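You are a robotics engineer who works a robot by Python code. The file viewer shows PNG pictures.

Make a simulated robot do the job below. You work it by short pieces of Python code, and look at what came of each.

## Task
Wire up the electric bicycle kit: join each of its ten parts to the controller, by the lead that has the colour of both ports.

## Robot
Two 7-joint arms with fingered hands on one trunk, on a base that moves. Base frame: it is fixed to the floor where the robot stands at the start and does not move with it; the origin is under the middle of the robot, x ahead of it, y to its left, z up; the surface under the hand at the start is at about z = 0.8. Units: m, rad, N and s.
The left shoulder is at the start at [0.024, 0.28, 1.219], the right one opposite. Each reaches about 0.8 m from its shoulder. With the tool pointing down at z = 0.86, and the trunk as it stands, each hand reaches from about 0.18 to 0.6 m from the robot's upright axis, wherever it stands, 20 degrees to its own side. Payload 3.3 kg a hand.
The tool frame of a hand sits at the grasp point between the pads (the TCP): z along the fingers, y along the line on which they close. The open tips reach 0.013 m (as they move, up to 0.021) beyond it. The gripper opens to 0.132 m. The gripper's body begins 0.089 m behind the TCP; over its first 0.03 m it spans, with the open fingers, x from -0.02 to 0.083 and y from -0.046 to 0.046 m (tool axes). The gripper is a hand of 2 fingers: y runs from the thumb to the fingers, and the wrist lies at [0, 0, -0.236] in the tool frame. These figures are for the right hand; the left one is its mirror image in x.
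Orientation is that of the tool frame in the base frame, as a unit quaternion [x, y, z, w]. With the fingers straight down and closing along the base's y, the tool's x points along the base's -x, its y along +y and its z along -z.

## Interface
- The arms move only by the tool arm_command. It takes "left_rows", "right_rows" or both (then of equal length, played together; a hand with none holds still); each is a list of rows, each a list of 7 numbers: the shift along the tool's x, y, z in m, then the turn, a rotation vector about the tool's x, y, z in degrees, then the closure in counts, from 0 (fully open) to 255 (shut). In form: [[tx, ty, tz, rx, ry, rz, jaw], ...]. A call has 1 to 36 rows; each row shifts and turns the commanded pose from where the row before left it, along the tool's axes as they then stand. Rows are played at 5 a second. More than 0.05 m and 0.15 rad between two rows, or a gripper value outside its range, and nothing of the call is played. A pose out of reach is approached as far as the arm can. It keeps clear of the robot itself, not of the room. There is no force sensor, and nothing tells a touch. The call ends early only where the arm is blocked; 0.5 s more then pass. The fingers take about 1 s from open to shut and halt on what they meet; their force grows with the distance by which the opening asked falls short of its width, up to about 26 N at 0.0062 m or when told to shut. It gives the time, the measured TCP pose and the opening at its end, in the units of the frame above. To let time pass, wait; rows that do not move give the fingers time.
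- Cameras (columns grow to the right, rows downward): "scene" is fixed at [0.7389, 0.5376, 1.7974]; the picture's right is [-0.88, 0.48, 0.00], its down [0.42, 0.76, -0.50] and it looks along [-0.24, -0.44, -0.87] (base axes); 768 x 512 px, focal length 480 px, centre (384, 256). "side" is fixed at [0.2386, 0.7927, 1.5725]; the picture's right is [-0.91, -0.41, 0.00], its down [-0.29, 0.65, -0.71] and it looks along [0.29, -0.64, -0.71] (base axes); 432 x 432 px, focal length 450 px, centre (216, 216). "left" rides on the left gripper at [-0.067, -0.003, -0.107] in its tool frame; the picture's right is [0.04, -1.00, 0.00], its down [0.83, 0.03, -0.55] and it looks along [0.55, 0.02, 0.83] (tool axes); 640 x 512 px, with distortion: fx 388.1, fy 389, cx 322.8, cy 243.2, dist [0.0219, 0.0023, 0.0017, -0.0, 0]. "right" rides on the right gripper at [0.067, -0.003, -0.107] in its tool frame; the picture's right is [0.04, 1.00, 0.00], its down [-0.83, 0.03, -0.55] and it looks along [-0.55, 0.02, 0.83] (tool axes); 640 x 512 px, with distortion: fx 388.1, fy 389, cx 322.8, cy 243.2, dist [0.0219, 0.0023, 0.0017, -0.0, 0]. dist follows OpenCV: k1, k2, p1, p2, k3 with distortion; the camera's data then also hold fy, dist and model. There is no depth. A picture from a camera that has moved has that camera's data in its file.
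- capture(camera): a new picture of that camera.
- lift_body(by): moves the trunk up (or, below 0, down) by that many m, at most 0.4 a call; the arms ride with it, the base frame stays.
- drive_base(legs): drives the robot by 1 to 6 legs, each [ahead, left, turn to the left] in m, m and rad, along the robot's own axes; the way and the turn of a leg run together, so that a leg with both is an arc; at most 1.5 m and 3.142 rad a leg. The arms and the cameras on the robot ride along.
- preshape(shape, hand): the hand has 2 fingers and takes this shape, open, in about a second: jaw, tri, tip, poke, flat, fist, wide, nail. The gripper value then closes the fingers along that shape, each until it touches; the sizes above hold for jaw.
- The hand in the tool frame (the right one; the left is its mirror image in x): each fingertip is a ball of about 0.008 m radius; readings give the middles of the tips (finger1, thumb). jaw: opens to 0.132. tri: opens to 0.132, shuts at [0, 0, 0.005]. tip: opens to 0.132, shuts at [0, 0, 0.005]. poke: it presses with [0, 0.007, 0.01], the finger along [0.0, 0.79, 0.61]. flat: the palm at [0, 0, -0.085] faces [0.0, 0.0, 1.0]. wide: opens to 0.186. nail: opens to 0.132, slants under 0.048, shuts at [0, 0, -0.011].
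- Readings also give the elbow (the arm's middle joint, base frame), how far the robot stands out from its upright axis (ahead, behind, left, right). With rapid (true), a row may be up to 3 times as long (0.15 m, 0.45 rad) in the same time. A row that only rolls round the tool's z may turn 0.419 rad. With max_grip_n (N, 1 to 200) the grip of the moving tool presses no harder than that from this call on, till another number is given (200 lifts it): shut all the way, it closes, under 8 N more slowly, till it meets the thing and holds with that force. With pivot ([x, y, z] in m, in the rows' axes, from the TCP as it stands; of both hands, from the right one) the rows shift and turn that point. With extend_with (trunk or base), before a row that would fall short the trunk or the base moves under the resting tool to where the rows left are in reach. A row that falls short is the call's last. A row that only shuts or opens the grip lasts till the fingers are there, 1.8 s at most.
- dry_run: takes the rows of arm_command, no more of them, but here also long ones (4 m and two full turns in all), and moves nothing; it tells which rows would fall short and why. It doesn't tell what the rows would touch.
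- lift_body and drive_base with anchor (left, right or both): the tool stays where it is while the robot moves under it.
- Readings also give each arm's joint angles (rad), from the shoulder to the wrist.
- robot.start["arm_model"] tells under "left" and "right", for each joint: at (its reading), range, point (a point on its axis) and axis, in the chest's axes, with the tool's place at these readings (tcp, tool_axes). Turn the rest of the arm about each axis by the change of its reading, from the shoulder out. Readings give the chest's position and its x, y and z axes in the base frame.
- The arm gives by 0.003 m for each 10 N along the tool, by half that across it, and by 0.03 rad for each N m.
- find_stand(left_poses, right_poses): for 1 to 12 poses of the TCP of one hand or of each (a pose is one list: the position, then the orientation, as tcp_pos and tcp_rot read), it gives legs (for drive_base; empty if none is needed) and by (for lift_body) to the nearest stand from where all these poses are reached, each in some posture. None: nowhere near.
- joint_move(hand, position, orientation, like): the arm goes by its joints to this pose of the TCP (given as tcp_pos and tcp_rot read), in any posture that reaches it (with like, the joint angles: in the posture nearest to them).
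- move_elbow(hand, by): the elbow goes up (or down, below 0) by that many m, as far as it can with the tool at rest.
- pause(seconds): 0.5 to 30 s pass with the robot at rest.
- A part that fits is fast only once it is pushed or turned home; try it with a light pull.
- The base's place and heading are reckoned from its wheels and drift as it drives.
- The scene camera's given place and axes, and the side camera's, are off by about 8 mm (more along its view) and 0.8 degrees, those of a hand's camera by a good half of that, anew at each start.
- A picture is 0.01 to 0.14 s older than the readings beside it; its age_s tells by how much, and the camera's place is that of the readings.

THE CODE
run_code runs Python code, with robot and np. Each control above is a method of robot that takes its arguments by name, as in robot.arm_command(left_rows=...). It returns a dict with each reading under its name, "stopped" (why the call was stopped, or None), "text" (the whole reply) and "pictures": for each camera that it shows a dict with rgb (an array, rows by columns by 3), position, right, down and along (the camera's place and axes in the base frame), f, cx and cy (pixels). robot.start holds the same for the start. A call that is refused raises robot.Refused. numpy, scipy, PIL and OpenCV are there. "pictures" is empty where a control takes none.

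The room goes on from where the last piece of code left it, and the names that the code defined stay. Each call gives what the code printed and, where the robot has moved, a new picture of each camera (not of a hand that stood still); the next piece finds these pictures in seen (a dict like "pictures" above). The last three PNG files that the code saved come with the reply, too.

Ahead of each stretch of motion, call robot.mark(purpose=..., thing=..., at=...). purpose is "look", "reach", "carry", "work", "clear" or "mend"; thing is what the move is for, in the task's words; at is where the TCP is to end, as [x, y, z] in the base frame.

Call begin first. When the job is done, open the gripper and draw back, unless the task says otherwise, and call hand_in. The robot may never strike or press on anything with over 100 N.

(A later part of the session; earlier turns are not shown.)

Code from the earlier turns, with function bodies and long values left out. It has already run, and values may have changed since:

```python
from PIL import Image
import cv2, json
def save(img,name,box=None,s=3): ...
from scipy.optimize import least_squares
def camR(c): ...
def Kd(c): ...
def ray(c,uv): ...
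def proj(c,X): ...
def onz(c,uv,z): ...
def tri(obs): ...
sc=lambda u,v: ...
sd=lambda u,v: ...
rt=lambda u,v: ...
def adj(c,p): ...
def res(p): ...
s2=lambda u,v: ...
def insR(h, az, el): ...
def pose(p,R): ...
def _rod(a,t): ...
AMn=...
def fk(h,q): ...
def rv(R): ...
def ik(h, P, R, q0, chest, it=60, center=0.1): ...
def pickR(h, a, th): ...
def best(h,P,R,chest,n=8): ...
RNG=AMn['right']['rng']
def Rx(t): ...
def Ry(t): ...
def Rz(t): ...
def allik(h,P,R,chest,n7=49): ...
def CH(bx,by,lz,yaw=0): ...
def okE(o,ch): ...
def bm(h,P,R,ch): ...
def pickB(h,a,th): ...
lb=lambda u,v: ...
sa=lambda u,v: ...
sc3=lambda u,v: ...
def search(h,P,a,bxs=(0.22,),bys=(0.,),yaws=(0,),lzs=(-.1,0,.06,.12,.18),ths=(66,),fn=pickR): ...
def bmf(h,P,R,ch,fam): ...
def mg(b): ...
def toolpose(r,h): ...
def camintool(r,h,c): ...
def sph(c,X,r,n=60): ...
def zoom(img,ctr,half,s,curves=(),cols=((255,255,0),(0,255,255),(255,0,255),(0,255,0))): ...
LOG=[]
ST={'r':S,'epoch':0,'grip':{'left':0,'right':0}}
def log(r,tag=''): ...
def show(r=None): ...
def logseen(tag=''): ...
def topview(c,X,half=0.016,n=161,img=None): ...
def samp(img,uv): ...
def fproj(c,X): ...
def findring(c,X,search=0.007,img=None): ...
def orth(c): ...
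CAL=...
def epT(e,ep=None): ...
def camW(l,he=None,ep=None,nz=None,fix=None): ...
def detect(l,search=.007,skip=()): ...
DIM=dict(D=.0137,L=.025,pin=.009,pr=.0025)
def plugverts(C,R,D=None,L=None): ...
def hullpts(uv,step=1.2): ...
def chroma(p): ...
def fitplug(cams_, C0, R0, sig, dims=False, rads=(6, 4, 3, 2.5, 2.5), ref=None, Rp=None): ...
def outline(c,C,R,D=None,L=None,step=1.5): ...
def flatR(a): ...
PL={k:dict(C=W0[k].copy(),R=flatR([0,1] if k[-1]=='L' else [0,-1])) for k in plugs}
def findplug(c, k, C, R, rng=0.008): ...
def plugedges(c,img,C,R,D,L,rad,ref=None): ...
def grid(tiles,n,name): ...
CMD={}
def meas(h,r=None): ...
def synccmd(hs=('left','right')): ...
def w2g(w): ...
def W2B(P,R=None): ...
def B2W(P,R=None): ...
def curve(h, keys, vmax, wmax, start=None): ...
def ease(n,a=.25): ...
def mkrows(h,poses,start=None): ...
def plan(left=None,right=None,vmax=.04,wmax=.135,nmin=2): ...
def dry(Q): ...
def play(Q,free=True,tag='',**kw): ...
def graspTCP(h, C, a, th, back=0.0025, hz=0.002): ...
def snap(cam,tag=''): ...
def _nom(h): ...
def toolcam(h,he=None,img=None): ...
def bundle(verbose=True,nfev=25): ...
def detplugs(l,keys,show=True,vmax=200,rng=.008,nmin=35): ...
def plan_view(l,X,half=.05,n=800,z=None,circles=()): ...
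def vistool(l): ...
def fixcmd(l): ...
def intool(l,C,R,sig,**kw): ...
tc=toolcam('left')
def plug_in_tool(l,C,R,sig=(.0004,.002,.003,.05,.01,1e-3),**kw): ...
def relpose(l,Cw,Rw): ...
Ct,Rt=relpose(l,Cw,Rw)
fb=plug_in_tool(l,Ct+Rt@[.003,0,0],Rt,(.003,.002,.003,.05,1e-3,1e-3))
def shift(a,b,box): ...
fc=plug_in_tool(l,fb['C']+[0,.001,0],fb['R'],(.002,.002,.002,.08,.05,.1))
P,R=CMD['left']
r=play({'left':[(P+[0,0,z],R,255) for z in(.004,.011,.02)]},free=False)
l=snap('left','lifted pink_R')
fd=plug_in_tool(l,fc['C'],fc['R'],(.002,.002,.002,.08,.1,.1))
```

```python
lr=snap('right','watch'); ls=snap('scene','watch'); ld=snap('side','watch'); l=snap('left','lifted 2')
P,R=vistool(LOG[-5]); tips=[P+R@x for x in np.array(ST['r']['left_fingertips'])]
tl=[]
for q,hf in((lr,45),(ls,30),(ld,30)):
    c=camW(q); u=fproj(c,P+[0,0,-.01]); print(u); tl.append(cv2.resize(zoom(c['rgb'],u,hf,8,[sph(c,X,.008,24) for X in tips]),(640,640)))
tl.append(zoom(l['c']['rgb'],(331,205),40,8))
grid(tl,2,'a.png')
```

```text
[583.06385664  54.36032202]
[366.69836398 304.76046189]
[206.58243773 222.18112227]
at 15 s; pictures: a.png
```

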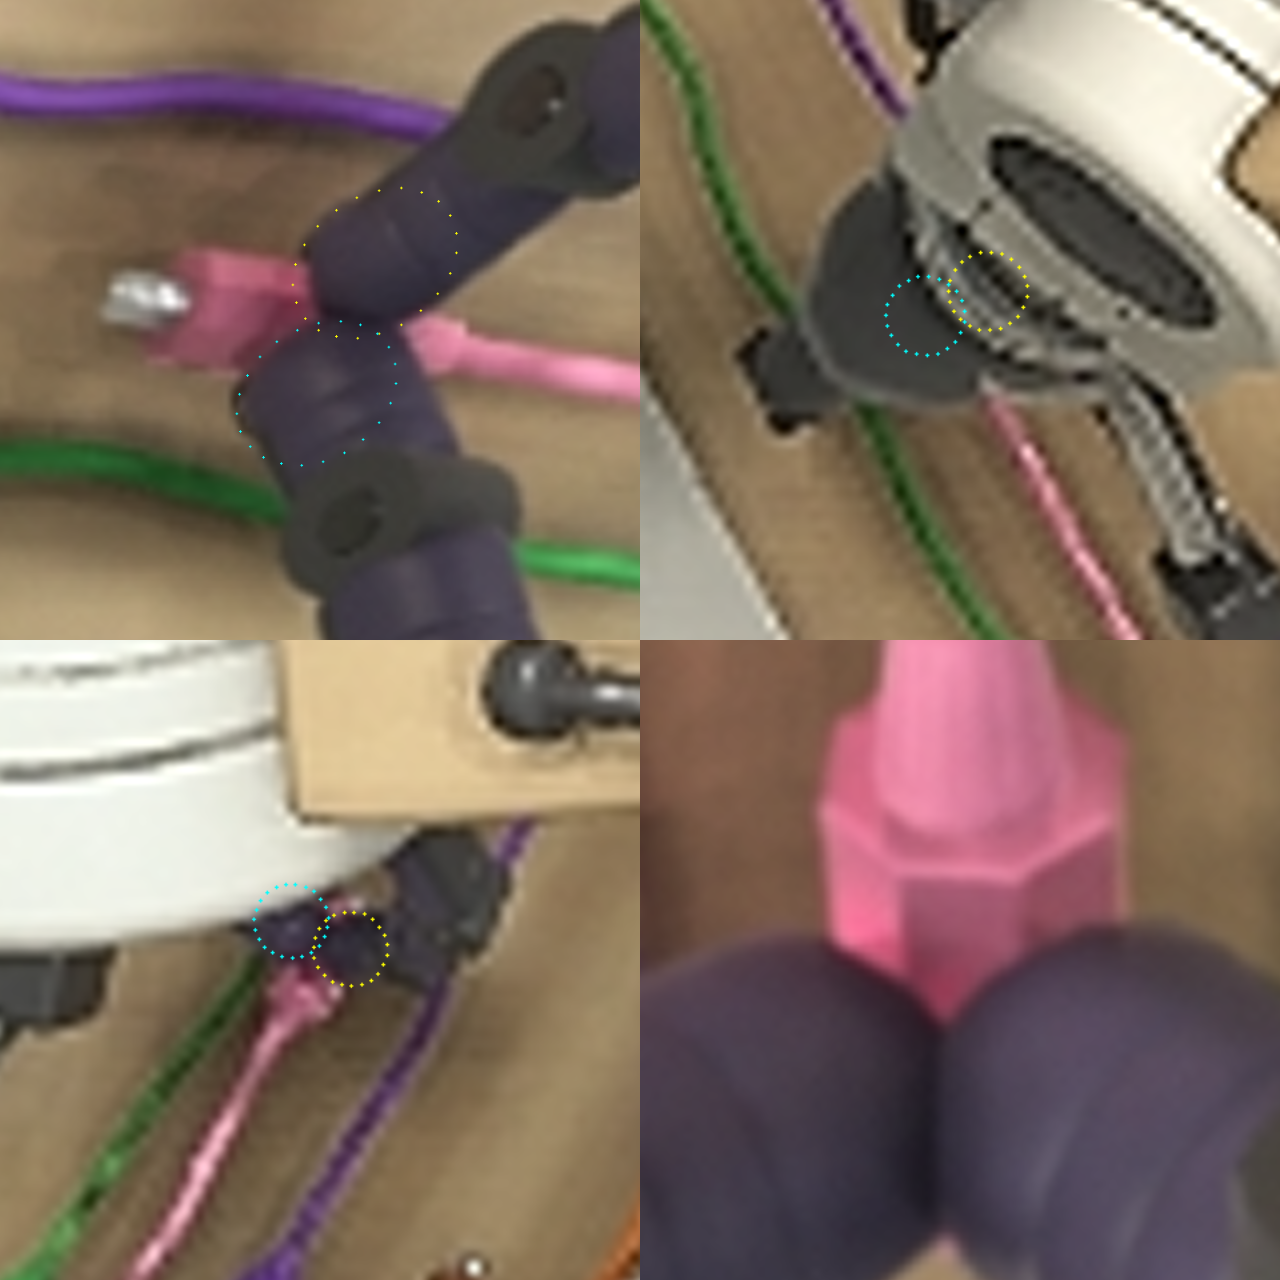

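```python
print(detect(lr).keys()); l['nz']=LOG[-5]['nz']; bundle()
l['nz']=LOG[-5]['nz']
cl,cr=camW(l),camW(lr)
back=((975-640)/8+291,(775-640)/8+165); tipR=(583.06-45+105/7.11,54.36-45+296/7.11); reliefR=(583.06-45+462/7.11,54.36-45+345/7.11)
P,R=vistool(l); C0=P+R@np.array([.001,0,.016]); best_=None
for dz in(-.003,0,.003):
  for dy in(-.003,0,.003):
    f=fitplug([cl,cr],C0+[0,dy,dz],PL['pink_R']['R'],[.004,.003,.004,.1,.25,.2],rads=(8,6,4,3,2.5),ref=np.array([215,115,150.]))
    if best_ is None or f['n']/(f['med']+.1)>best_['n']/(best_['med']+.1): best_=f
f=best_; print(f['n'],f['med'],'world',np.round(f['C'],4),'axis',np.round(f['R'][:,2],3),'tool',np.round(R.T@(f['C']-P),4),'axis',np.round(R.T@f['R'][:,2],3),np.round(f['sd'],4))
grid([cv2.resize(zoom(cr['rgb'],(578,54),36,9,[outline(cr,f['C'],f['R'],step=1)]),(640,640)),zoom(cl['rgb'],(331,205),40,8,[outline(cl,f['C'],f['R'])])],2,'a.png')
```

```text
dict_keys(['c_brown', 'c_yellow', 'c_purple', 'c_orange', 'c_blue', 'c_pink', 'c_white', 'c_teal', 'c_red', 'c_green', 'p_yellow', 'p_orange', 'p_brown', 'p_teal', 'p_pink', 'p_green', 'p_white', 'p_blue'])
rms 0.42 it 5 zp 0.8062 +-0.0006 c_pink [ 0.7143 -0.0449  0.8518]
 he {'left': [-2.5, -0.9, -2.2, -11.4, -2.8, 1.9], 'right': [0.6, -1.9, 2.1, -7.9, -7.0, -7.3]} ep {1: [0.0, 0.0, 0.0], 0: [-2.7, -1.2, 0.3]}
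 nz rms [0.54 0.72 0.84 0.82 0.54 0.73] last [ 0.3 -1.  -1.4  0.1 -0.3 -0.5]
80 0.14425383301650324 world [0.5591 0.1405 0.8211] axis [ 0.027 -0.995  0.094] tool [-0.0011 -0.0016  0.0128] axis [ 0.968 -0.022  0.252] [5.000e-04 1.000e-04 8.000e-04 1.150e-02 1.429e-01 4.080e-02]
at 15 s; pictures: a.png
```

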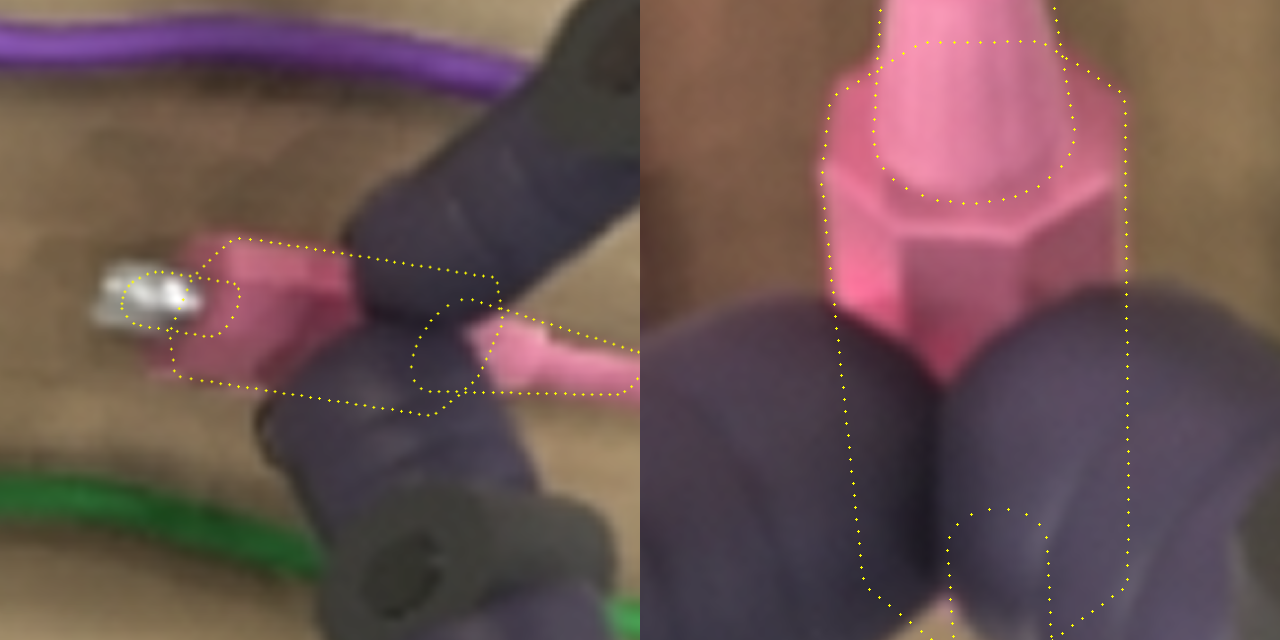

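```python
zl=lambda u,v:np.array([291+(u-640)/8,165+v/8]); zr=lambda u,v:np.array([542+u/8.889,18+v/8.889])
hD=DIM['D']/2; s_=hD*np.tan(np.pi/8); hl=.0125
pts_l=[((hD,s_,-hl),zl(902,232)),((hD,-s_,-hl),zl(1020,238)),((s_,hD,-hl),zl(822,168)),((s_,-hD,-hl),zl(1117,182)),((-s_,hD,-hl),zl(836,78)),((-s_,-hD,-hl),zl(1128,103))]
pts_r=[((0,0,hl+.010),zr(95,291)),((0,0,-hl-.009),zr(535,355)),((0,0,hl),zr(195,303))]
def rs_(x):
    C=f['C']+x[:3]; Rr=f['R']@cv2.Rodrigues(x[3:].copy())[0]
    return np.concatenate([fproj(cl,C+Rr@np.array(p))-u for p,u in pts_l]+[(fproj(cr,C+Rr@np.array(p))-u)*1.0 for p,u in pts_r])
s=least_squares(rs_,np.zeros(6),x_scale=[1e-3]*3+[.1]*3); C=f['C']+s.x[:3]; Rr=f['R']@cv2.Rodrigues(s.x[3:].copy())[0]
print(np.round(s.fun,1)); print('world',np.round(C,4),np.round(Rr.T,3),'tool',np.round(R.T@(C-P),4),np.round((R.T@Rr).T,3))
grid([cv2.resize(zoom(cr['rgb'],(578,54),36,9,[outline(cr,C,Rr,step=1)]),(640,640)),zoom(cl['rgb'],(331,205),40,8,[outline(cl,C,Rr)])],2,'a.png')
```

```text
[-0.8  0.6  0.1  0.8 -0.2 -0.1  0.2  0.1  0.3 -0.   0.2 -1.4  0.6 -0.1
 -1.2  0.3  0.2  0.3]
world [0.5593 0.1401 0.819 ] [[-0.147 -0.017  0.989]
 [-0.989 -0.03  -0.147]
 [ 0.033 -0.999 -0.012]] tool [-0.0014 -0.0018  0.0149] [[ 0.353  0.146 -0.924]
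 [-0.027  0.989  0.146]
 [ 0.935 -0.027  0.353]]
at 15 s; pictures: a.png
```

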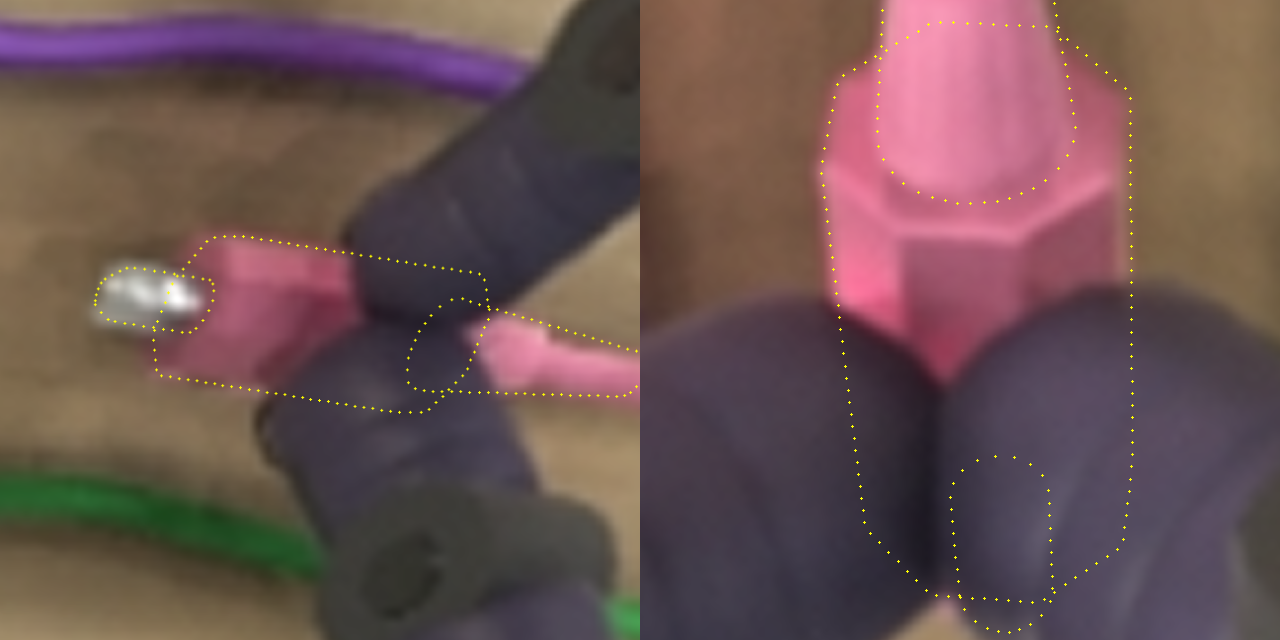

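```python
HOLD={'left':(R.T@(C-P),R.T@Rr)}; REFIMG={'left':l['c']['rgb']}
SCc=camW(LOG[0])
for uv in((411,40),(413,54),(490,27),(488,8),(416,2)):
    o,v=ray(SCc,uv); print(uv,[np.round(o+v*(y-o[1])/v[1],3).tolist() for y in(-.53,-.48)])
print('wall foot',[np.round(onz(SCc,uv,.8),3).tolist() for uv in(sc(12,250),sc(560,38),(200,372),(275,505))])
def chestnow(): r=ST['r']; return np.array(r['chest position']),np.array(r['chest axes']).T
def follow(h,q,poses,ch,center=0.,w=np.ones(7),sub=4):
    cp,cR=ch; rng=AMn[h]['rng']; mid=rng.mean(1); half=(rng[:,1]-rng[:,0])/2; q=np.array(q,float); out=[]; Wi=np.diag(1/np.array(w))
    for P,R,*_ in poses:
        Pd=cR.T@(P-cp); Rd=cR.T@R
        for k in range(sub+3):
            p,T,pts,ax=fk(h,q); e=np.r_[Pd-p,.25*rv(Rd@T.T)]; J=np.r_[np.cross(ax,p-pts).T,.25*ax.T]; u=(q-mid)/half
            Wi=np.diag(1/(np.array(w)*(1+30*np.maximum(np.abs(u)-.85,0)**2/.0225)))
            Ji=Wi@J.T@np.linalg.inv(J@Wi@J.T+1e-5*np.eye(6)); dq=Ji@e/(max(sub-k,1))+(np.eye(7)-Ji@J)@(-center*u/half/sub)*(k<sub); q=np.clip(q+dq,rng[:,0],rng[:,1])
        p,T,pts,ax=fk(h,q); out.append(np.r_[q,np.linalg.norm(np.r_[Pd-p,.25*rv(Rd@T.T)]),cp+cR@pts[3]])
    return np.array(out)
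r1=LOG[5]['r']; st=toolpose(r1,'left'); fcurve,_=curve('left',[(*toolpose([q for q in LOG if q['tag']=='hover pink_R'][0]['r'],'left'),0)],.04,.135,start=st)
for cen in(0,.1,.3,1): print(cen,np.round(follow('left',r1['left_joint angles'],[fcurve(s) for s in ease(13)],chestnow(),cen)[-1],2))
print('real [1.6, 0.45, -1.94, 1.76, -0.9, 0.08, -0.41]')
```

```text
(411, 40) [[0.051, -0.53, 0.871], [0.083, -0.48, 0.914]]
(413, 54) [[0.041, -0.53, 0.819], [0.073, -0.48, 0.864]]
(490, 27) [[-0.248, -0.53, 0.814], [-0.202, -0.48, 0.86]]
(488, 8) [[-0.223, -0.53, 0.887], [-0.178, -0.48, 0.929]]
(416, 2) [[0.042, -0.53, 0.986], [0.074, -0.48, 1.024]]
wall foot [[0.881, -0.516, 0.8], [0.339, -0.526, 0.8], [0.928, 0.102, 0.8], [0.886, 0.406, 0.8]]
0 [ 1.2   0.46 -1.3   1.64 -1.39 -0.14 -0.63  0.    0.43  0.42  1.12]
0.1 [ 1.55  0.46 -1.87  1.72 -0.95  0.07 -0.45  0.    0.45  0.42  1.2 ]
0.3 [ 1.55  0.46 -1.86  1.72 -0.95  0.07 -0.46  0.    0.45  0.42  1.2 ]
1 [ 1.5   0.47 -1.79  1.71 -1.01  0.05 -0.48  0.    0.45  0.42  1.19]
real [1.6, 0.45, -1.94, 1.76, -0.9, 0.08, -0.41]
at 15 s; pictures: none, as the robot has not moved
```

```python
def frame(h,z,c):
    z=np.array(z,float);z/=np.linalg.norm(z); c=np.array(c,float); c-=z*(c@z); c/=np.linalg.norm(c); x=c if h=='right' else -c
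    return np.array([x,np.cross(z,x),z]).T
def segd(a,b,c,d):
    t=np.linspace(0,1,9)[:,None]; return np.linalg.norm((a+(b-a)*t)[:,None]-(c+(d-c)*t)[None],axis=2).min()
def caps(h,q,ch):
    cp,cR=ch; p,T,pts,ax=fk(h,q); p=cp+cR@p; T=cR@T; pts=cp+pts@cR.T; s=1 if h=='right' else -1
    return [(pts[3],pts[4],.06),(pts[4],pts[5],.05),(pts[5],p-T[:,2]*.1,.045),(p-T[:,2]*.05+T[:,1]*.045,p-T[:,2]*.05-T[:,1]*.045,.014),(p-T[:,2]*.05,p,.02),(p-T[:,2]*.107,p+T@[s*.07,0,-.107],.02)]
def sim(Q,ch=None,q0=None,verbose=True):
    ch=ch or chestnow(); n=len(next(iter(Q.values()))); F={}
    for h in('left','right'):
        q=(q0 or {}).get(h,ST['r'][h+'_joint angles'])
        F[h]=follow(h,q,Q[h],ch,.15) if h in Q else np.tile(np.r_[q,0,0,0,0],(n,1))
        if h in Q and verbose:
            o=F[h]; m=np.minimum(o[:,:7]-RNG[:,0],RNG[:,1]-o[:,:7]); i,j=np.unravel_index(m.argmin(),m.shape)
            print(h,'rows',n,'err %.4f'%o[:,7].max(),'margin %.2f (row %d q%d)'%(m.min(),i,j+1),'end',np.round(o[-1,:7],2).tolist(),'elbow y %.2f..%.2f zmin %.2f'%(o[:,9].min(),o[:,9].max(),o[:,10].min()))
    g=[min(segd(a,b,c,d)-r1-r2 for a,b,r1 in caps('left',F['left'][i,:7],ch) for c,d,r2 in caps('right',F['right'][i,:7],ch)) for i in range(n)]
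    if verbose: print('arm gap min %.3f at row %d, end %.3f'%(min(g),int(np.argmin(g)),g[-1]))
    return {h:F[h][-1,:7] for h in F}
P,R=CMD['left']
RL1=frame('left',[.85,-.4,-.3],[.3,.9,-.3]); RLm=frame('left',[.45,-.4,-.8],[.15,.93,-.35])
KL=[(np.array([.565,.135,.93]),RLm,255),(np.array([.60,.07,1.10]),frame('left',[.72,-.4,-.55],[.2,.92,-.3]),255),(np.array([.665,-.04,1.235]),RL1,255)]
RR1=insR('right',8,28)
KR=[(np.array([.64,-.17,1.04]),frame('right',[.15,.1,-1],[-.6,-.8,0]),w2g(.10)),(np.array([.65,-.17,.99]),frame('right',[.5,.15,-.85],[.5,-.85,0]),w2g(.08)),(np.array([.625,-.10,.975]),RR1,w2g(.06))]
Q=plan(KL,KR); _=sim(Q)
```

```text
left rows 30 err 0.0000 margin 0.10 (row 14 q4) end [2.22, -0.01, -1.58, 1.9, -1.12, -0.66, 0.15] elbow y 0.28..0.46 zmin 1.20
right rows 30 err 0.2150 margin 0.00 (row 25 q2) end [1.94, -0.4, -2.54, 2.48, -1.47, -0.57, 0.53] elbow y -0.40..-0.12 zmin 1.28
arm gap min 0.032 at row 29, end 0.032
at 15 s; pictures: none, as the robot has not moved
```

```python
np.set_printoptions(suppress=True,linewidth=160)
o=follow('right',ST['r']['right_joint angles'],Q['right'],chestnow(),.15); print(np.round(o[::3],2))
o=allik('right',np.array([.625,-.10,.975]),RR1,chestnow(),25); print(np.round(o,2))
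```

```text
[[ 2.31  0.16 -1.94  1.55 -1.35  0.71  1.31  0.    0.5  -0.27  1.4 ]
 [ 2.33  0.29 -2.    1.71 -1.23  0.62  1.18  0.    0.5  -0.31  1.4 ]
 [ 2.31  0.49 -2.05  1.89 -1.16  0.45  0.84  0.    0.5  -0.36  1.39]
 [ 2.27  0.55 -2.09  1.98 -1.12  0.3   0.46  0.    0.5  -0.38  1.37]
 [ 2.24  0.56 -2.1   2.12 -1.09  0.05  0.16  0.    0.5  -0.38  1.36]
 [ 2.18  0.6  -2.11  2.28 -1.07 -0.25 -0.15  0.    0.51 -0.39  1.35]
 [ 2.12  0.61 -2.12  2.38 -1.08 -0.47 -0.48  0.    0.51 -0.39  1.33]
 [ 2.07  0.34 -2.18  2.46 -1.25 -0.72 -0.45  0.    0.54 -0.32  1.33]
 [ 2.12 -0.34 -2.48  2.49 -1.4  -0.84  0.07  0.    0.5  -0.13  1.34]
 [ 1.99 -0.4  -2.57  2.48 -1.47 -0.7   0.44  0.15  0.5  -0.12  1.3 ]]
[]
at 15 s; pictures: none, as the robot has not moved
```

```python
ch=chestnow()
for z in(.93,.98):
  for x in(.62,.66,.70,.74):
    print(z,x,' | '.join(' '.join((lambda b:'   --    ' if b is None else '%.2f/%.2f'%(b[7],b[9]))(bmf('right',np.array([x,y,z]),insR('right',az,25),ch,'U')) for az in(5,20)) for y in(-.08,0,.06,.12)))
```

```text
0.93 0.62 0.07/-0.29 0.16/-0.34 | 0.07/-0.25 0.32/-0.27 | 0.11/-0.20 0.33/-0.24 | 0.17/-0.15 0.33/-0.19
0.93 0.66 0.23/-0.33 0.27/-0.33 | 0.21/-0.27 0.46/-0.29 | 0.23/-0.21 0.47/-0.25 | 0.20/-0.16 0.36/-0.20
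0.93 0.7 0.38/-0.34 0.00/-0.23 | 0.34/-0.27 0.52/-0.28 | 0.36/-0.22 0.53/-0.25 | 0.21/-0.16 0.37/-0.20
0.93 0.74 0.52/-0.34 0.11/-0.35 | 0.49/-0.26 0.46/-0.30 | 0.40/-0.21 0.52/-0.24 | 0.20/-0.16 0.36/-0.20
0.98 0.62 0.01/-0.30 0.04/-0.34 |    --     0.24/-0.31 | 0.03/-0.21 0.24/-0.25 | 0.10/-0.15 0.29/-0.20
0.98 0.66 0.16/-0.36 0.14/-0.39 | 0.12/-0.27 0.35/-0.32 | 0.14/-0.22 0.39/-0.26 | 0.20/-0.16 0.37/-0.20
0.98 0.7 0.29/-0.35 0.29/-0.28 | 0.25/-0.27 0.47/-0.32 | 0.27/-0.22 0.56/-0.26 | 0.22/-0.16 0.39/-0.21
0.98 0.74 0.43/-0.35 0.40/-0.38 | 0.39/-0.27 0.61/-0.28 | 0.40/-0.21 0.58/-0.26 | 0.22/-0.16 0.40/-0.21
at 15 s; pictures: none, as the robot has not moved
```

```python
RL1=frame('left',[.85,-.45,-.25],[.35,.85,-.35])
KL=[(np.array([.575,.135,.93]),frame('left',[.3,-.4,-.85],[.1,.93,-.35]),255),(np.array([.605,.08,1.11]),frame('left',[.62,-.45,-.62],[.22,.9,-.35]),255),(np.array([.69,-.01,1.24]),RL1,255)]
RR1=insR('right',18,28)
KR=[(np.array([.64,-.14,1.05]),frame('right',[.1,.1,-1],[-.6,-.8,0]),w2g(.10)),(np.array([.66,-.10,1.0]),frame('right',[.4,.25,-.88],[.6,-.8,0]),w2g(.08)),(np.array([.64,-.015,.985]),RR1,w2g(.06))]
Q=plan(KL,KR); _=sim(Q); d=dry(Q); print(d['text'])
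```

```text
left rows 32 err 0.0000 margin 0.22 (row 17 q4) end [2.05, 0.17, -1.52, 1.94, -0.97, -0.75, -0.13] elbow y 0.34..0.45 zmin 1.20
right rows 32 err 0.0472 margin 0.00 (row 29 q2) end [2.05, -0.4, -2.38, 2.23, -1.47, -0.85, -0.29] elbow y -0.36..-0.11 zmin 1.31
arm gap min 0.074 at row 31, end 0.074
right hand would fall short: row 29, 30, 31 (row 29: the arm would meet the robot's body; short by 0.005 m and 0.07 rad; another posture of the arm reaches the last pose; with extend_with the robot looks for a place from which the rows are in reach)
left fingertips at the last pose, as now bent (base frame): [[0.693, -0.014, 1.23], [0.696, -0.01, 1.244]]
right fingertips at the last pose, as now bent (base frame): [[0.666, -0.086, 0.984], [0.62, 0.055, 0.984]]
at 15 s; pictures: scene, side
```

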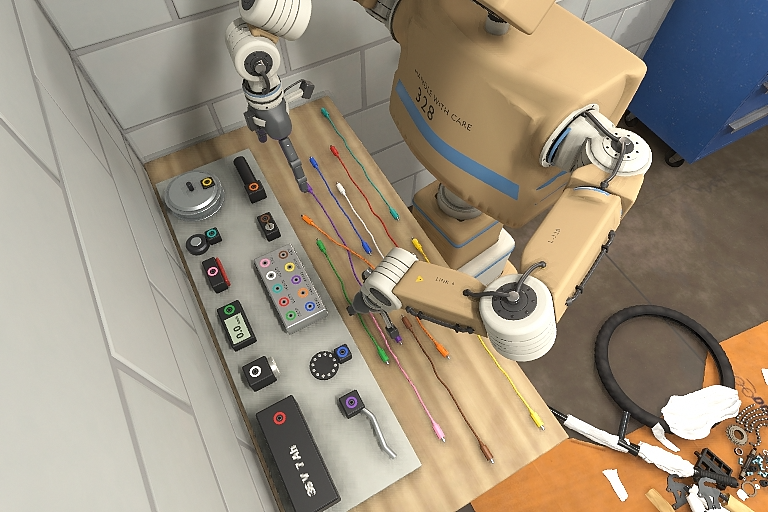

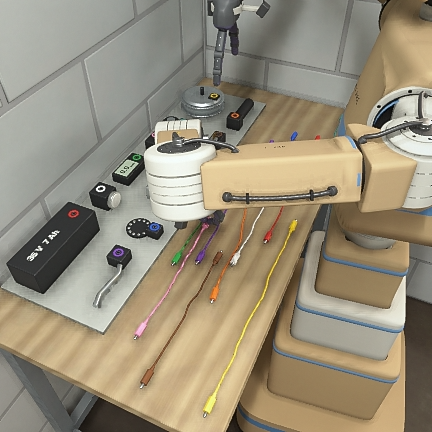

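```python
mid=RNG.mean(1); half=(RNG[:,1]-RNG[:,0])/2
def manifold(h,P,R,ch=None,n=41):
    o=allik(h,np.array(P),R,ch or chestnow(),n); o=o[np.argsort(o[:,10])]; print(np.round(np.c_[o,(((o[:,:7]-mid)/half)**2).sum(1)],2))
manifold('right',[.64,-.015,.985],RR1); manifold('right',CAL['W']['p_pink']+[0,0,.015],insR('right',18,28)); manifold('left',CAL['W']['c_pink']+[0,0,.015],insR('left',-22,20))
```

```text
[[ 0.51  0.13 -0.73  2.25 -1.28 -1.75 -2.85  0.15  0.43 -0.27  0.97  3.59]
 [ 0.89  0.4  -1.3   2.27 -0.5  -1.7  -3.    0.    0.5  -0.33  1.04  2.95]
 [ 1.53  0.27 -2.22  2.27  0.72 -1.71  3.    0.    0.56 -0.29  1.18  3.75]]
[[ 0.28 -0.1  -0.16  1.5   0.04 -0.69  1.5   0.3   0.37 -0.23  0.95  1.13]
 [ 0.31  0.   -0.29  1.5   0.07 -0.7   1.65  0.4   0.38 -0.25  0.95  1.08]
 [ 0.27 -0.21 -0.04  1.5   0.02 -0.69  1.35  0.19  0.36 -0.2   0.95  1.2 ]
 [ 0.34  0.1  -0.42  1.5   0.09 -0.7   1.8   0.5   0.39 -0.28  0.95  1.06]
 [ 0.28 -0.31  0.09  1.5  -0.01 -0.69  1.2   0.09  0.36 -0.18  0.96  1.29]
 [ 0.39  0.2  -0.55  1.5   0.11 -0.71  1.95  0.6   0.4  -0.3   0.96  1.05]
 [ 0.45  0.28 -0.69  1.5   0.13 -0.72  2.1   0.69  0.42 -0.32  0.97  1.07]
 [ 0.53  0.36 -0.84  1.5   0.14 -0.73  2.25  0.75  0.43 -0.34  0.98  1.11]
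 [ 0.61  0.43 -0.99  1.5   0.15 -0.75  2.4   0.6   0.45 -0.35  1.    1.19]
 [ 0.71  0.48 -1.15  1.5   0.16 -0.76  2.55  0.45  0.46 -0.36  1.02  1.29]
 [ 0.82  0.52 -1.32  1.5   0.17 -0.77  2.7   0.3   0.48 -0.37  1.04  1.41]
 [ 0.93  0.54 -1.49  1.5   0.17 -0.79  2.85  0.15  0.5  -0.37  1.06  1.57]
 [ 1.04  0.54 -1.66  1.5   0.16 -0.8   3.    0.    0.51 -0.37  1.08  1.76]
 [ 1.25  0.5  -1.97  1.5   0.15 -0.82 -3.    0.    0.53 -0.36  1.12  1.98]
 [ 1.34  0.46 -2.12  1.5   0.14 -0.84 -2.85  0.15  0.54 -0.35  1.14  2.02]
 [ 1.43  0.41 -2.26  1.5   0.12 -0.85 -2.7   0.3   0.55 -0.33  1.15  2.07]
 [ 1.5   0.35 -2.39  1.5   0.1  -0.85 -2.55  0.18  0.56 -0.32  1.17  2.13]
 [ 1.57  0.28 -2.51  1.5   0.08 -0.86 -2.4   0.06  0.56 -0.3   1.19  2.21]]
[[ 0.24 -0.28 -0.78  1.3   0.32 -0.41  1.5   0.12  0.29  0.19  0.96  1.38]
 [ 0.32 -0.21 -0.92  1.29  0.38 -0.45  1.65  0.19  0.3   0.21  0.96  1.39]
 [ 0.17 -0.36 -0.64  1.3   0.25 -0.38  1.35  0.04  0.27  0.17  0.96  1.41]
 [ 0.4  -0.15 -1.06  1.28  0.44 -0.49  1.8   0.25  0.32  0.23  0.96  1.43]
 [ 0.48 -0.1  -1.2   1.27  0.48 -0.54  1.95  0.3   0.34  0.24  0.97  1.5 ]
 [ 0.58 -0.07 -1.34  1.27  0.51 -0.59  2.1   0.33  0.36  0.25  0.98  1.6 ]
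 [ 0.67 -0.04 -1.48  1.27  0.53 -0.65  2.25  0.36  0.37  0.26  0.99  1.72]
 [ 0.76 -0.03 -1.61  1.27  0.54 -0.7   2.4   0.37  0.39  0.27  1.    1.86]
 [ 0.85 -0.03 -1.74  1.26  0.54 -0.76  2.55  0.38  0.41  0.27  1.02  2.02]
 [ 0.93 -0.03 -1.86  1.27  0.52 -0.81  2.7   0.3   0.42  0.27  1.03  2.19]
 [ 1.01 -0.05 -1.97  1.27  0.5  -0.85  2.85  0.15  0.43  0.27  1.05  2.37]
 [ 1.09 -0.07 -2.07  1.28  0.46 -0.9   3.    0.    0.44  0.27  1.07  2.56]
 [ 1.22 -0.13 -2.23  1.29  0.36 -0.96 -3.    0.    0.46  0.25  1.1   2.73]
 [ 1.28 -0.16 -2.3   1.3   0.29 -0.98 -2.85  0.15  0.46  0.25  1.11  2.72]
 [ 1.33 -0.2  -2.37  1.3   0.22 -1.   -2.7   0.2   0.47  0.24  1.12  2.72]
 [ 1.38 -0.25 -2.43  1.31  0.15 -1.02 -2.55  0.14  0.47  0.23  1.14  2.74]
 [ 1.43 -0.29 -2.48  1.31  0.07 -1.02 -2.4   0.08  0.47  0.21  1.15  2.76]
 [ 1.47 -0.34 -2.53  1.31 -0.01 -1.03 -2.25  0.03  0.47  0.2   1.16  2.8 ]]
at 15 s; pictures: none, as the robot has not moved
```

```python
RL1=frame('left',[.8,-.55,-.1],[0,-.2,-1])
KL=[(np.array([.575,.135,.93]),frame('left',[.3,-.4,-.85],[-.1,.93,-.35]),255),(np.array([.61,.09,1.11]),frame('left',[.65,-.45,-.55],[-.15,.6,-.8]),255),(np.array([.71,.02,1.25]),RL1,255)]
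RR1=insR('right',20,28)
for KR in ([(np.array([.66,-.16,1.05]),frame('right',[.65,.2,-.7],[-.5,.7,-.3]),w2g(.10)),(np.array([.68,-.10,1.0]),frame('right',[.8,.3,-.5],[-.1,.9,.3]),w2g(.08)),(np.array([.665,.0,.985]),RR1,w2g(.06))],
  [(np.array([.72,-.16,1.05]),frame('right',[.8,.2,-.5],[-.5,.3,-.7]),w2g(.10)),(np.array([.72,-.10,1.0]),frame('right',[.85,.3,-.4],[-.3,.9,0]),w2g(.08)),(np.array([.665,.0,.985]),RR1,w2g(.06))]):
    Q=plan(KL,KR); _=sim(Q); print(np.round(follow('right',ST['r']['right_joint angles'],Q['right'],chestnow(),.15)[::4],2))
```

```text
left rows 30 err 0.0000 margin 0.16 (row 14 q4) end [1.67, 0.41, -1.32, 1.99, -0.56, -0.78, 0.52] elbow y 0.41..0.45 zmin 1.20
right rows 30 err 0.0893 margin 0.00 (row 14 q7) end [1.24, 0.39, -1.83, 2.17, 0.44, -1.57, 2.85] elbow y -0.40..-0.25 zmin 0.94
arm gap min 0.095 at row 29, end 0.095
[[ 2.31  0.17 -1.92  1.57 -1.35  0.69  1.37  0.    0.5  -0.27  1.4 ]
 [ 2.33  0.41 -1.89  1.93 -1.24  0.39  1.76  0.    0.49 -0.34  1.4 ]
 [ 2.27  0.61 -1.88  2.33 -1.24 -0.12  2.34  0.    0.49 -0.39  1.37]
 [ 2.15  0.65 -2.01  2.48 -1.19 -0.62  2.84  0.    0.51 -0.4   1.34]
 [ 2.16  0.32 -2.48  2.41 -0.68 -1.09  3.    0.08  0.53 -0.32  1.35]
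 [ 0.39  0.14 -0.3   2.3  -1.38 -1.47  2.35  0.    0.4  -0.29  0.96]
 [ 0.9   0.49 -1.24  2.23 -0.43 -1.51  2.88  0.    0.5  -0.36  1.05]
 [ 1.21  0.41 -1.77  2.18  0.34 -1.57  2.86  0.    0.54 -0.33  1.11]]
left rows 40 err 0.0000 margin 0.16 (row 19 q4) end [1.65, 0.41, -1.29, 1.99, -0.57, -0.78, 0.51] elbow y 0.41..0.46 zmin 1.20
right rows 40 err 0.0000 margin 0.12 (row 0 q5) end [1.33, 0.34, -1.99, 2.16, 0.71, -1.59, 2.73] elbow y -0.44..-0.27 zmin 1.13
arm gap min 0.095 at row 39, end 0.095
[[ 2.31  0.16 -1.93  1.56 -1.35  0.68  1.36  0.    0.5  -0.27  1.4 ]
 [ 2.32  0.37 -1.91  1.88 -1.23  0.36  1.6   0.    0.49 -0.33  1.4 ]
 [ 2.25  0.56 -1.95  2.23 -1.19 -0.27  1.86  0.    0.5  -0.38  1.37]
 [ 2.05  0.64 -2.04  2.35 -1.16 -0.88  1.98  0.    0.52 -0.4   1.32]
 [ 1.79  0.79 -1.94  2.33 -0.85 -1.1   1.85  0.    0.52 -0.43  1.25]
 [ 1.46  0.82 -1.88  2.27 -0.11 -1.23  1.61  0.    0.51 -0.44  1.18]
 [ 1.29  0.72 -1.82  2.22  0.27 -1.29  1.69  0.    0.52 -0.42  1.14]
 [ 1.35  0.56 -1.99  2.19  0.58 -1.4   2.02  0.    0.54 -0.38  1.15]
 [ 1.36  0.44 -2.01  2.17  0.63 -1.51  2.44  0.    0.55 -0.34  1.14]
 [ 1.32  0.38 -1.96  2.17  0.63 -1.56  2.68  0.    0.55 -0.32  1.13]]
at 15 s; pictures: none, as the robot has not moved
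```

```python
RL1=frame('left',[.8,-.55,-.15],[0,0,-1])
KL=[(np.array([.562,.135,.95]),frame('left',[.15,-.45,-.87],[-.1,.9,-.45]),255),(np.array([.575,.10,1.13]),frame('left',[.4,-.65,-.62],[-.05,.7,-.7]),255),(np.array([.75,-.01,1.25]),RL1,255)]
RR1=insR('right',25,28)
KR=[(np.array([.74,-.16,1.06]),frame('right',[.8,.3,-.5],[-.5,.4,-.7]),w2g(.10)),(np.array([.735,-.13,1.01]),frame('right',[.83,.37,-.4],[-.3,.9,0]),w2g(.075)),(np.array([.695,-.075,.99]),RR1,w2g(.05))]
Q=plan(KL,KR,wmax=.16); _=sim(Q)
rows={h+'_rows':mkrows(h,q) for h,q in Q.items()}
print(len(Q['left']))
if len(Q['left'])<=36: print(dry(Q)['text'])
```

```text
left rows 38 err 0.0000 margin 0.26 (row 21 q4) end [1.66, 0.26, -1.29, 1.73, -0.59, -0.68, 0.28] elbow y 0.37..0.49 zmin 1.20
right rows 38 err 0.0000 margin 0.12 (row 0 q5) end [0.4, 0.46, -0.58, 2.27, -0.5, -1.26, 2.64] elbow y -0.48..-0.27 zmin 0.98
arm gap min 0.144 at row 28, end 0.144
38
at 15 s; pictures: none, as the robot has not moved
```

```python
def plan(left=None,right=None,vmax=.045,wmax=.143,nmin=2,ramp=3,start=None):
    K={h:k for h,k in(('left',left),('right',right)) if k}; F={h:curve(h,k,vmax,wmax,(start or {}).get(h))[0] for h,k in K.items()}
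    s=np.linspace(0,1,241); ef=np.zeros(240)
    for h in K:
        v=[F[h](x) for x in s]; ef=np.maximum(ef,[max(np.linalg.norm(b[0]-a[0])/vmax,np.linalg.norm(rv(a[1].T@b[1]))/wmax) for a,b in zip(v,v[1:])])
    cum=np.r_[0,np.cumsum(ef+1e-9)]; n=max(nmin,int(np.ceil(cum[-1])))
    while True:
        i=np.arange(n); v=np.minimum(1,np.minimum(i+1,n-i)/(ramp+.5)); 
        if v.sum()>=cum[-1]: break
        n+=1
    ss=np.interp(np.cumsum(v)/v.sum(),cum/cum[-1],s); return {h:[F[h](min(x,1)) for x in ss] for h in K}
RR1=insR('right',16,28)
KR=[(np.array([.75,-.09,1.06]),frame('right',[.85,.12,-.5],[-.5,.4,-.7]),w2g(.10)),(np.array([.745,-.075,1.01]),frame('right',[.89,.2,-.4],[-.2,.9,0]),w2g(.075)),(np.array([.70,-.055,.99]),RR1,w2g(.05))]
KL[-1]=(np.array([.76,.015,1.25]),RL1,255)
Q=plan(KL,KR); _=sim(Q); print(np.round(follow('right',ST['r']['right_joint angles'],Q['right'],chestnow(),.15)[::4],2))
if len(Q['left'])<=36: print(dry(Q)['text'])
```

```text
left rows 29 err 0.0000 margin 0.26 (row 16 q4) end [1.67, 0.33, -1.3, 1.73, -0.56, -0.62, 0.26] elbow y 0.39..0.49 zmin 1.20
right rows 29 err 0.0024 margin 0.00 (row 15 q5) end [1.09, 0.57, -1.59, 2.2, 0.34, -1.49, 2.75] elbow y -0.38..-0.26 zmin 1.09
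arm gap min 0.115 at row 20, end 0.142
[[ 2.31  0.16 -1.92  1.55 -1.35  0.68  1.36  0.    0.5  -0.26  1.4 ]
 [ 2.29  0.31 -1.92  1.91 -1.21  0.09  1.77  0.    0.5  -0.31  1.39]
 [ 2.11  0.23 -2.06  2.06 -1.27 -0.68  2.3   0.    0.53 -0.28  1.35]
 [ 1.86  0.3  -2.    2.08 -1.33 -1.06  2.79  0.    0.56 -0.3   1.28]
 [ 1.37  0.42 -1.48  2.03 -1.47 -1.33  2.96  0.    0.55 -0.33  1.16]
 [ 1.1   0.51 -1.28  2.08 -0.92 -1.45  2.8   0.    0.52 -0.36  1.1 ]
 [ 1.07  0.57 -1.45  2.15 -0.16 -1.48  2.76  0.    0.51 -0.38  1.09]
 [ 1.09  0.57 -1.59  2.2   0.34 -1.49  2.75  0.    0.51 -0.38  1.09]]
every row is in reach
left fingertips at the last pose, as now bent (base frame): [[0.761, 0.006, 1.247], [0.767, 0.019, 1.247]]
right fingertips at the last pose, as now bent (base frame): [[0.723, -0.127, 0.989], [0.682, 0.016, 0.989]]
at 15 s; pictures: scene, side
```

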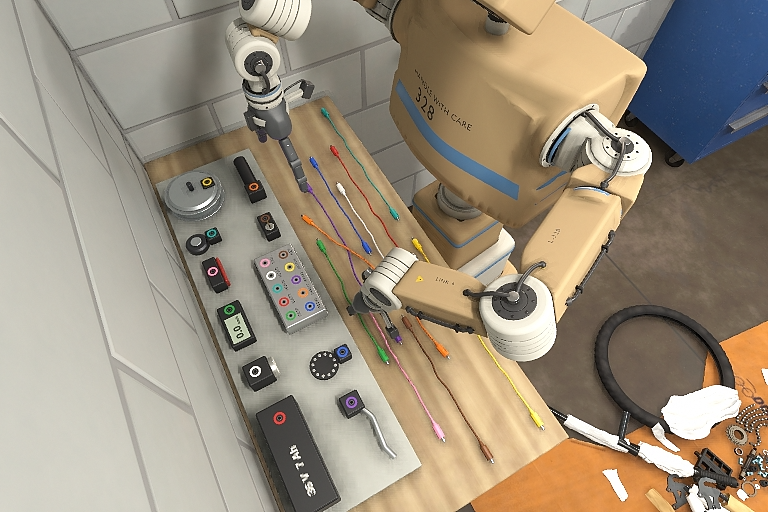

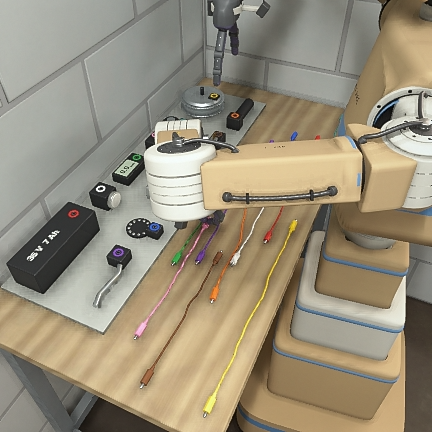

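```python
robot.mark(purpose='carry',thing='pink lead',at=[0.76,0.015,1.25])
r=play(Q); print(r['left_fingertips'],r['right_elbow'],r['left_elbow'])
```

```text
left meas-cmd mm [ 1.8 -1.1 -3.9] mrad [-4.1  0.6  4.8] w 0.0 q [1.77, 0.34, -1.45, 1.75, -0.48, -0.61, 0.36]
right meas-cmd mm [-0.4 -1.2  1.1] mrad [-3.2 -3.  -0.5] w 0.0511 q [1.03, 0.58, -1.46, 2.22, 0.06, -1.52, 2.92]
[[-0.0003, 0.0052, 0.0051], [0.0005, -0.0038, 0.0032]] [0.5059, -0.3815, 1.0823] [0.4575, 0.3892, 1.2731]
at 21 s; pictures: scene, right, left, side
```

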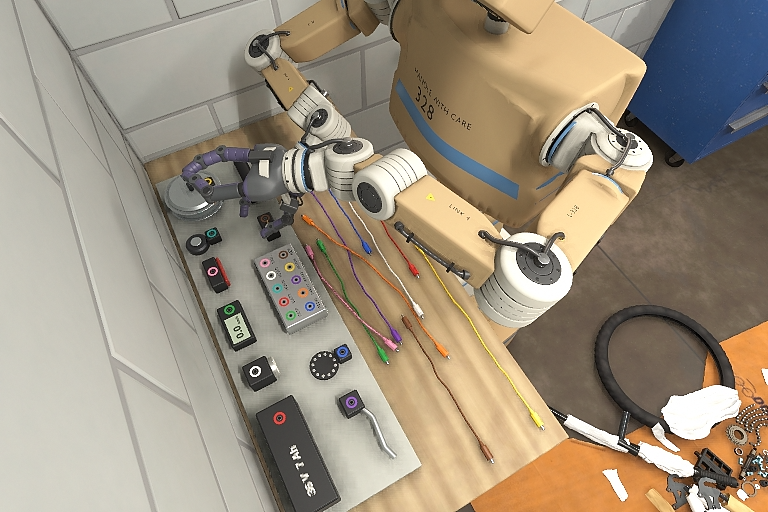

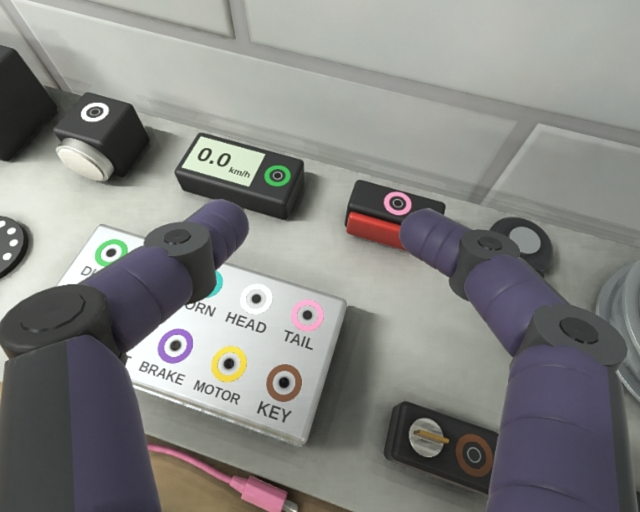

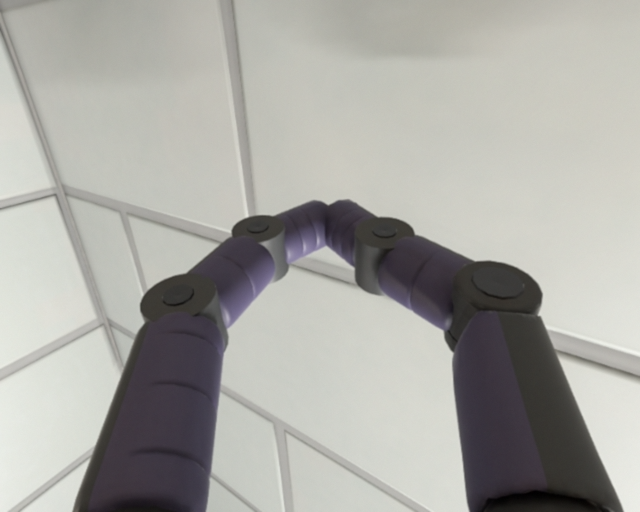

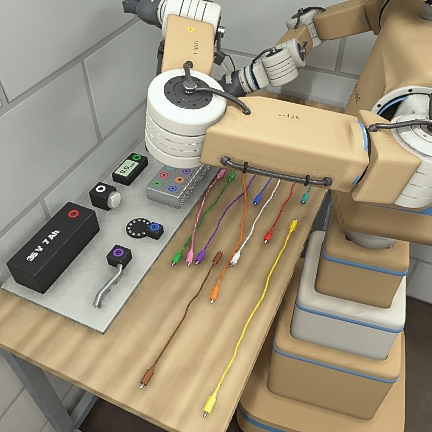

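```python
lr=snap('right','after drop'); print(list(detect(lr))); ls=snap('scene','after drop'); ld=snap('side','after drop'); ll=snap('left','after drop')
tc=toolcam('right'); print(ST['r']['right_fingertips'])
bundle()
X=np.array([.56,.10,.8]); Image.fromarray(np.hstack([plan_view(ls,X,.22,760)[:,:],])).save('a.png')
Image.fromarray(plan_view(ld,X,.22,760)).save('b.png')
ftr=np.array([[0,.0335,.005],[0,-.0335,.005]])
Image.fromarray(np.vstack([zoom(lr['c']['rgb'],(323,235),(150,50),4,[sph(tc,x,.008) for x in np.array(ST['r']['right_fingertips'])]),zoom(lr['c']['rgb'],(240,470),(150,42),4)])).save('c.png')
```

```text
['c_brown', 'c_yellow', 'c_purple', 'c_pink', 'c_white', 'c_green', 'p_brown', 'p_pink', 'p_green']
[[0.0003, 0.0333, 0.0052], [0.0, -0.034, 0.0037]]
rms 0.43 it 5 zp 0.8064 +-0.0006 c_pink [ 0.714  -0.0446  0.8521]
 he {'left': [-2.5, -0.9, -2.2, -11.4, -3.1, 1.9], 'right': [0.6, -2.1, 2.1, -8.9, -6.9, -6.6]} ep {1: [0.0, 0.0, 0.0], 0: [-2.7, -1.1, 0.7]}
 nz rms [0.54 0.69 0.78 0.81 0.55 0.68] last [ 0.5 -0.2 -0.1  0.4  0.1 -0.2]
at 21 s; pictures: a.png, b.png, c.png
```

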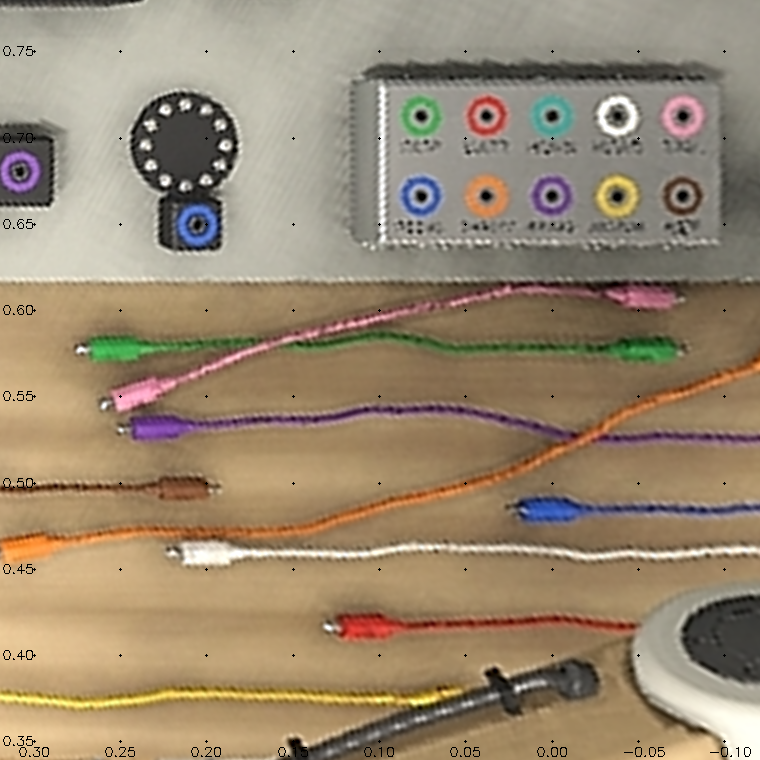

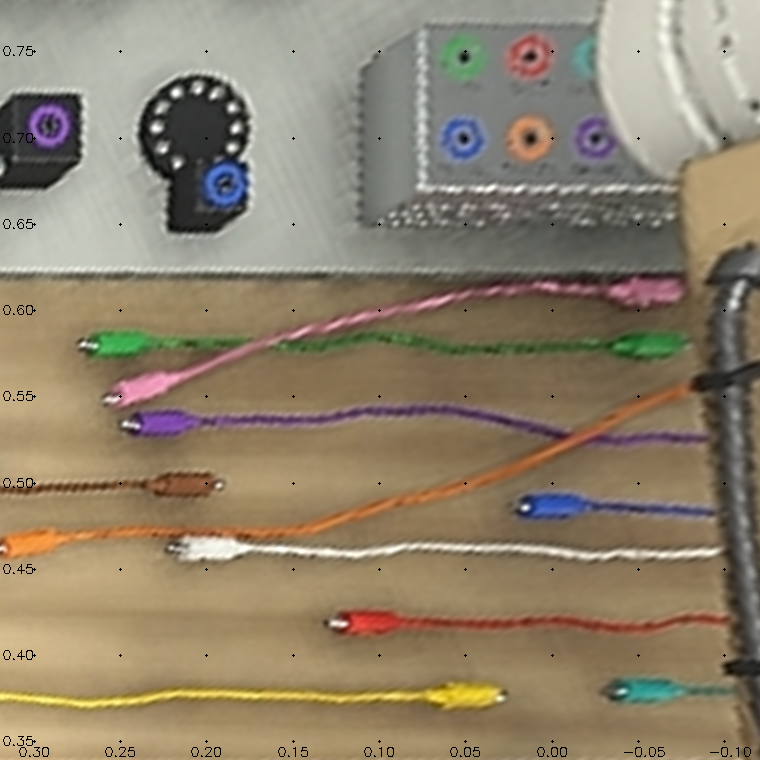

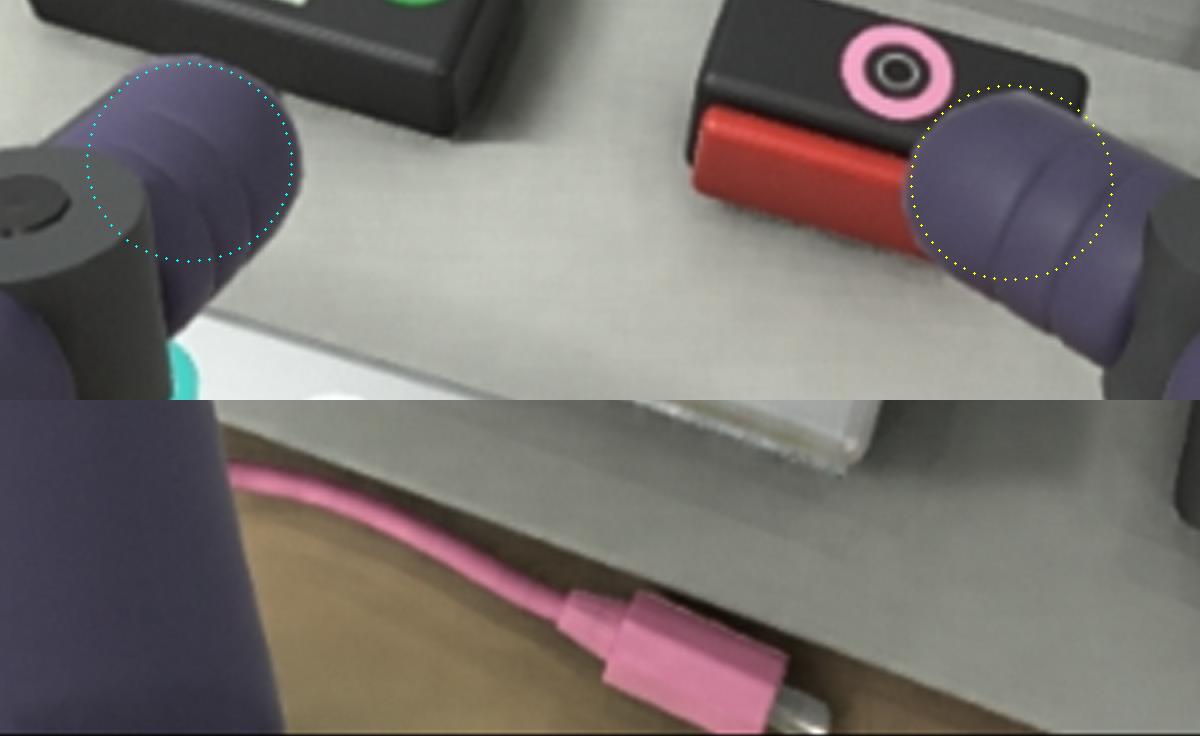

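```python
fixcmd(lr)
RS1=frame('left',[.6,-.72,-.35],[-.75,-.6,-.1])
Q=plan(left=[(np.array([.74,.05,1.12]),frame('left',[.72,-.63,-.25],[-.5,-.4,-.7]),w2g(.014)),(np.array([.725,.02,1.015]),RS1,w2g(.014))]); _=sim(Q)
c=camW(lr); print(fproj(c,Q['left'][-1][0]))
```

```text
right vis-cmd mm [-1.3 -0.3  1.4] mrad [-2.6 -0.4 -0.1]
left rows 13 err 0.0000 margin 0.67 (row 4 q4) end [1.08, 0.41, -1.2, 1.66, -0.44, -0.32, 1.09] elbow y 0.39..0.43 zmin 1.09
arm gap min 0.045 at row 12, end 0.045
[124.62570581  64.31895154]
at 21 s; pictures: none, as the robot has not moved
```

```python
robot.mark(purpose='look',thing='fingertips, after the pink plug slipped',at=[0.725,0.02,1.015])
r=play(Q); print(r['left_fingertips'])
lr2=snap('right','nails jaw'); ll2=snap('left','nails jaw'); ls2=snap('scene','nails jaw'); print(list(detect(ll2)),list(detect(lr2)))
P,R=CMD['left']; c=camW(lr2); u=fproj(c,P)
Image.fromarray(zoom(lr2['c']['rgb'],u+[0,15],(110,80),6)).save('a.png')
```

```text
left meas-cmd mm [ 1.8 -1.   0. ] mrad [1.3 2.2 3.8] w 0.0127 q [1.17, 0.44, -1.34, 1.68, -0.36, -0.32, 1.17]
[[0.0001, 0.0153, 0.0039], [0.0001, -0.0144, 0.0046]]
['p_pink', 'p_green'] ['c_brown', 'c_yellow', 'c_purple', 'c_pink', 'c_white', 'c_green', 'p_brown', 'p_pink', 'p_green']
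at 25 s; pictures: scene, left, side, a.png
```

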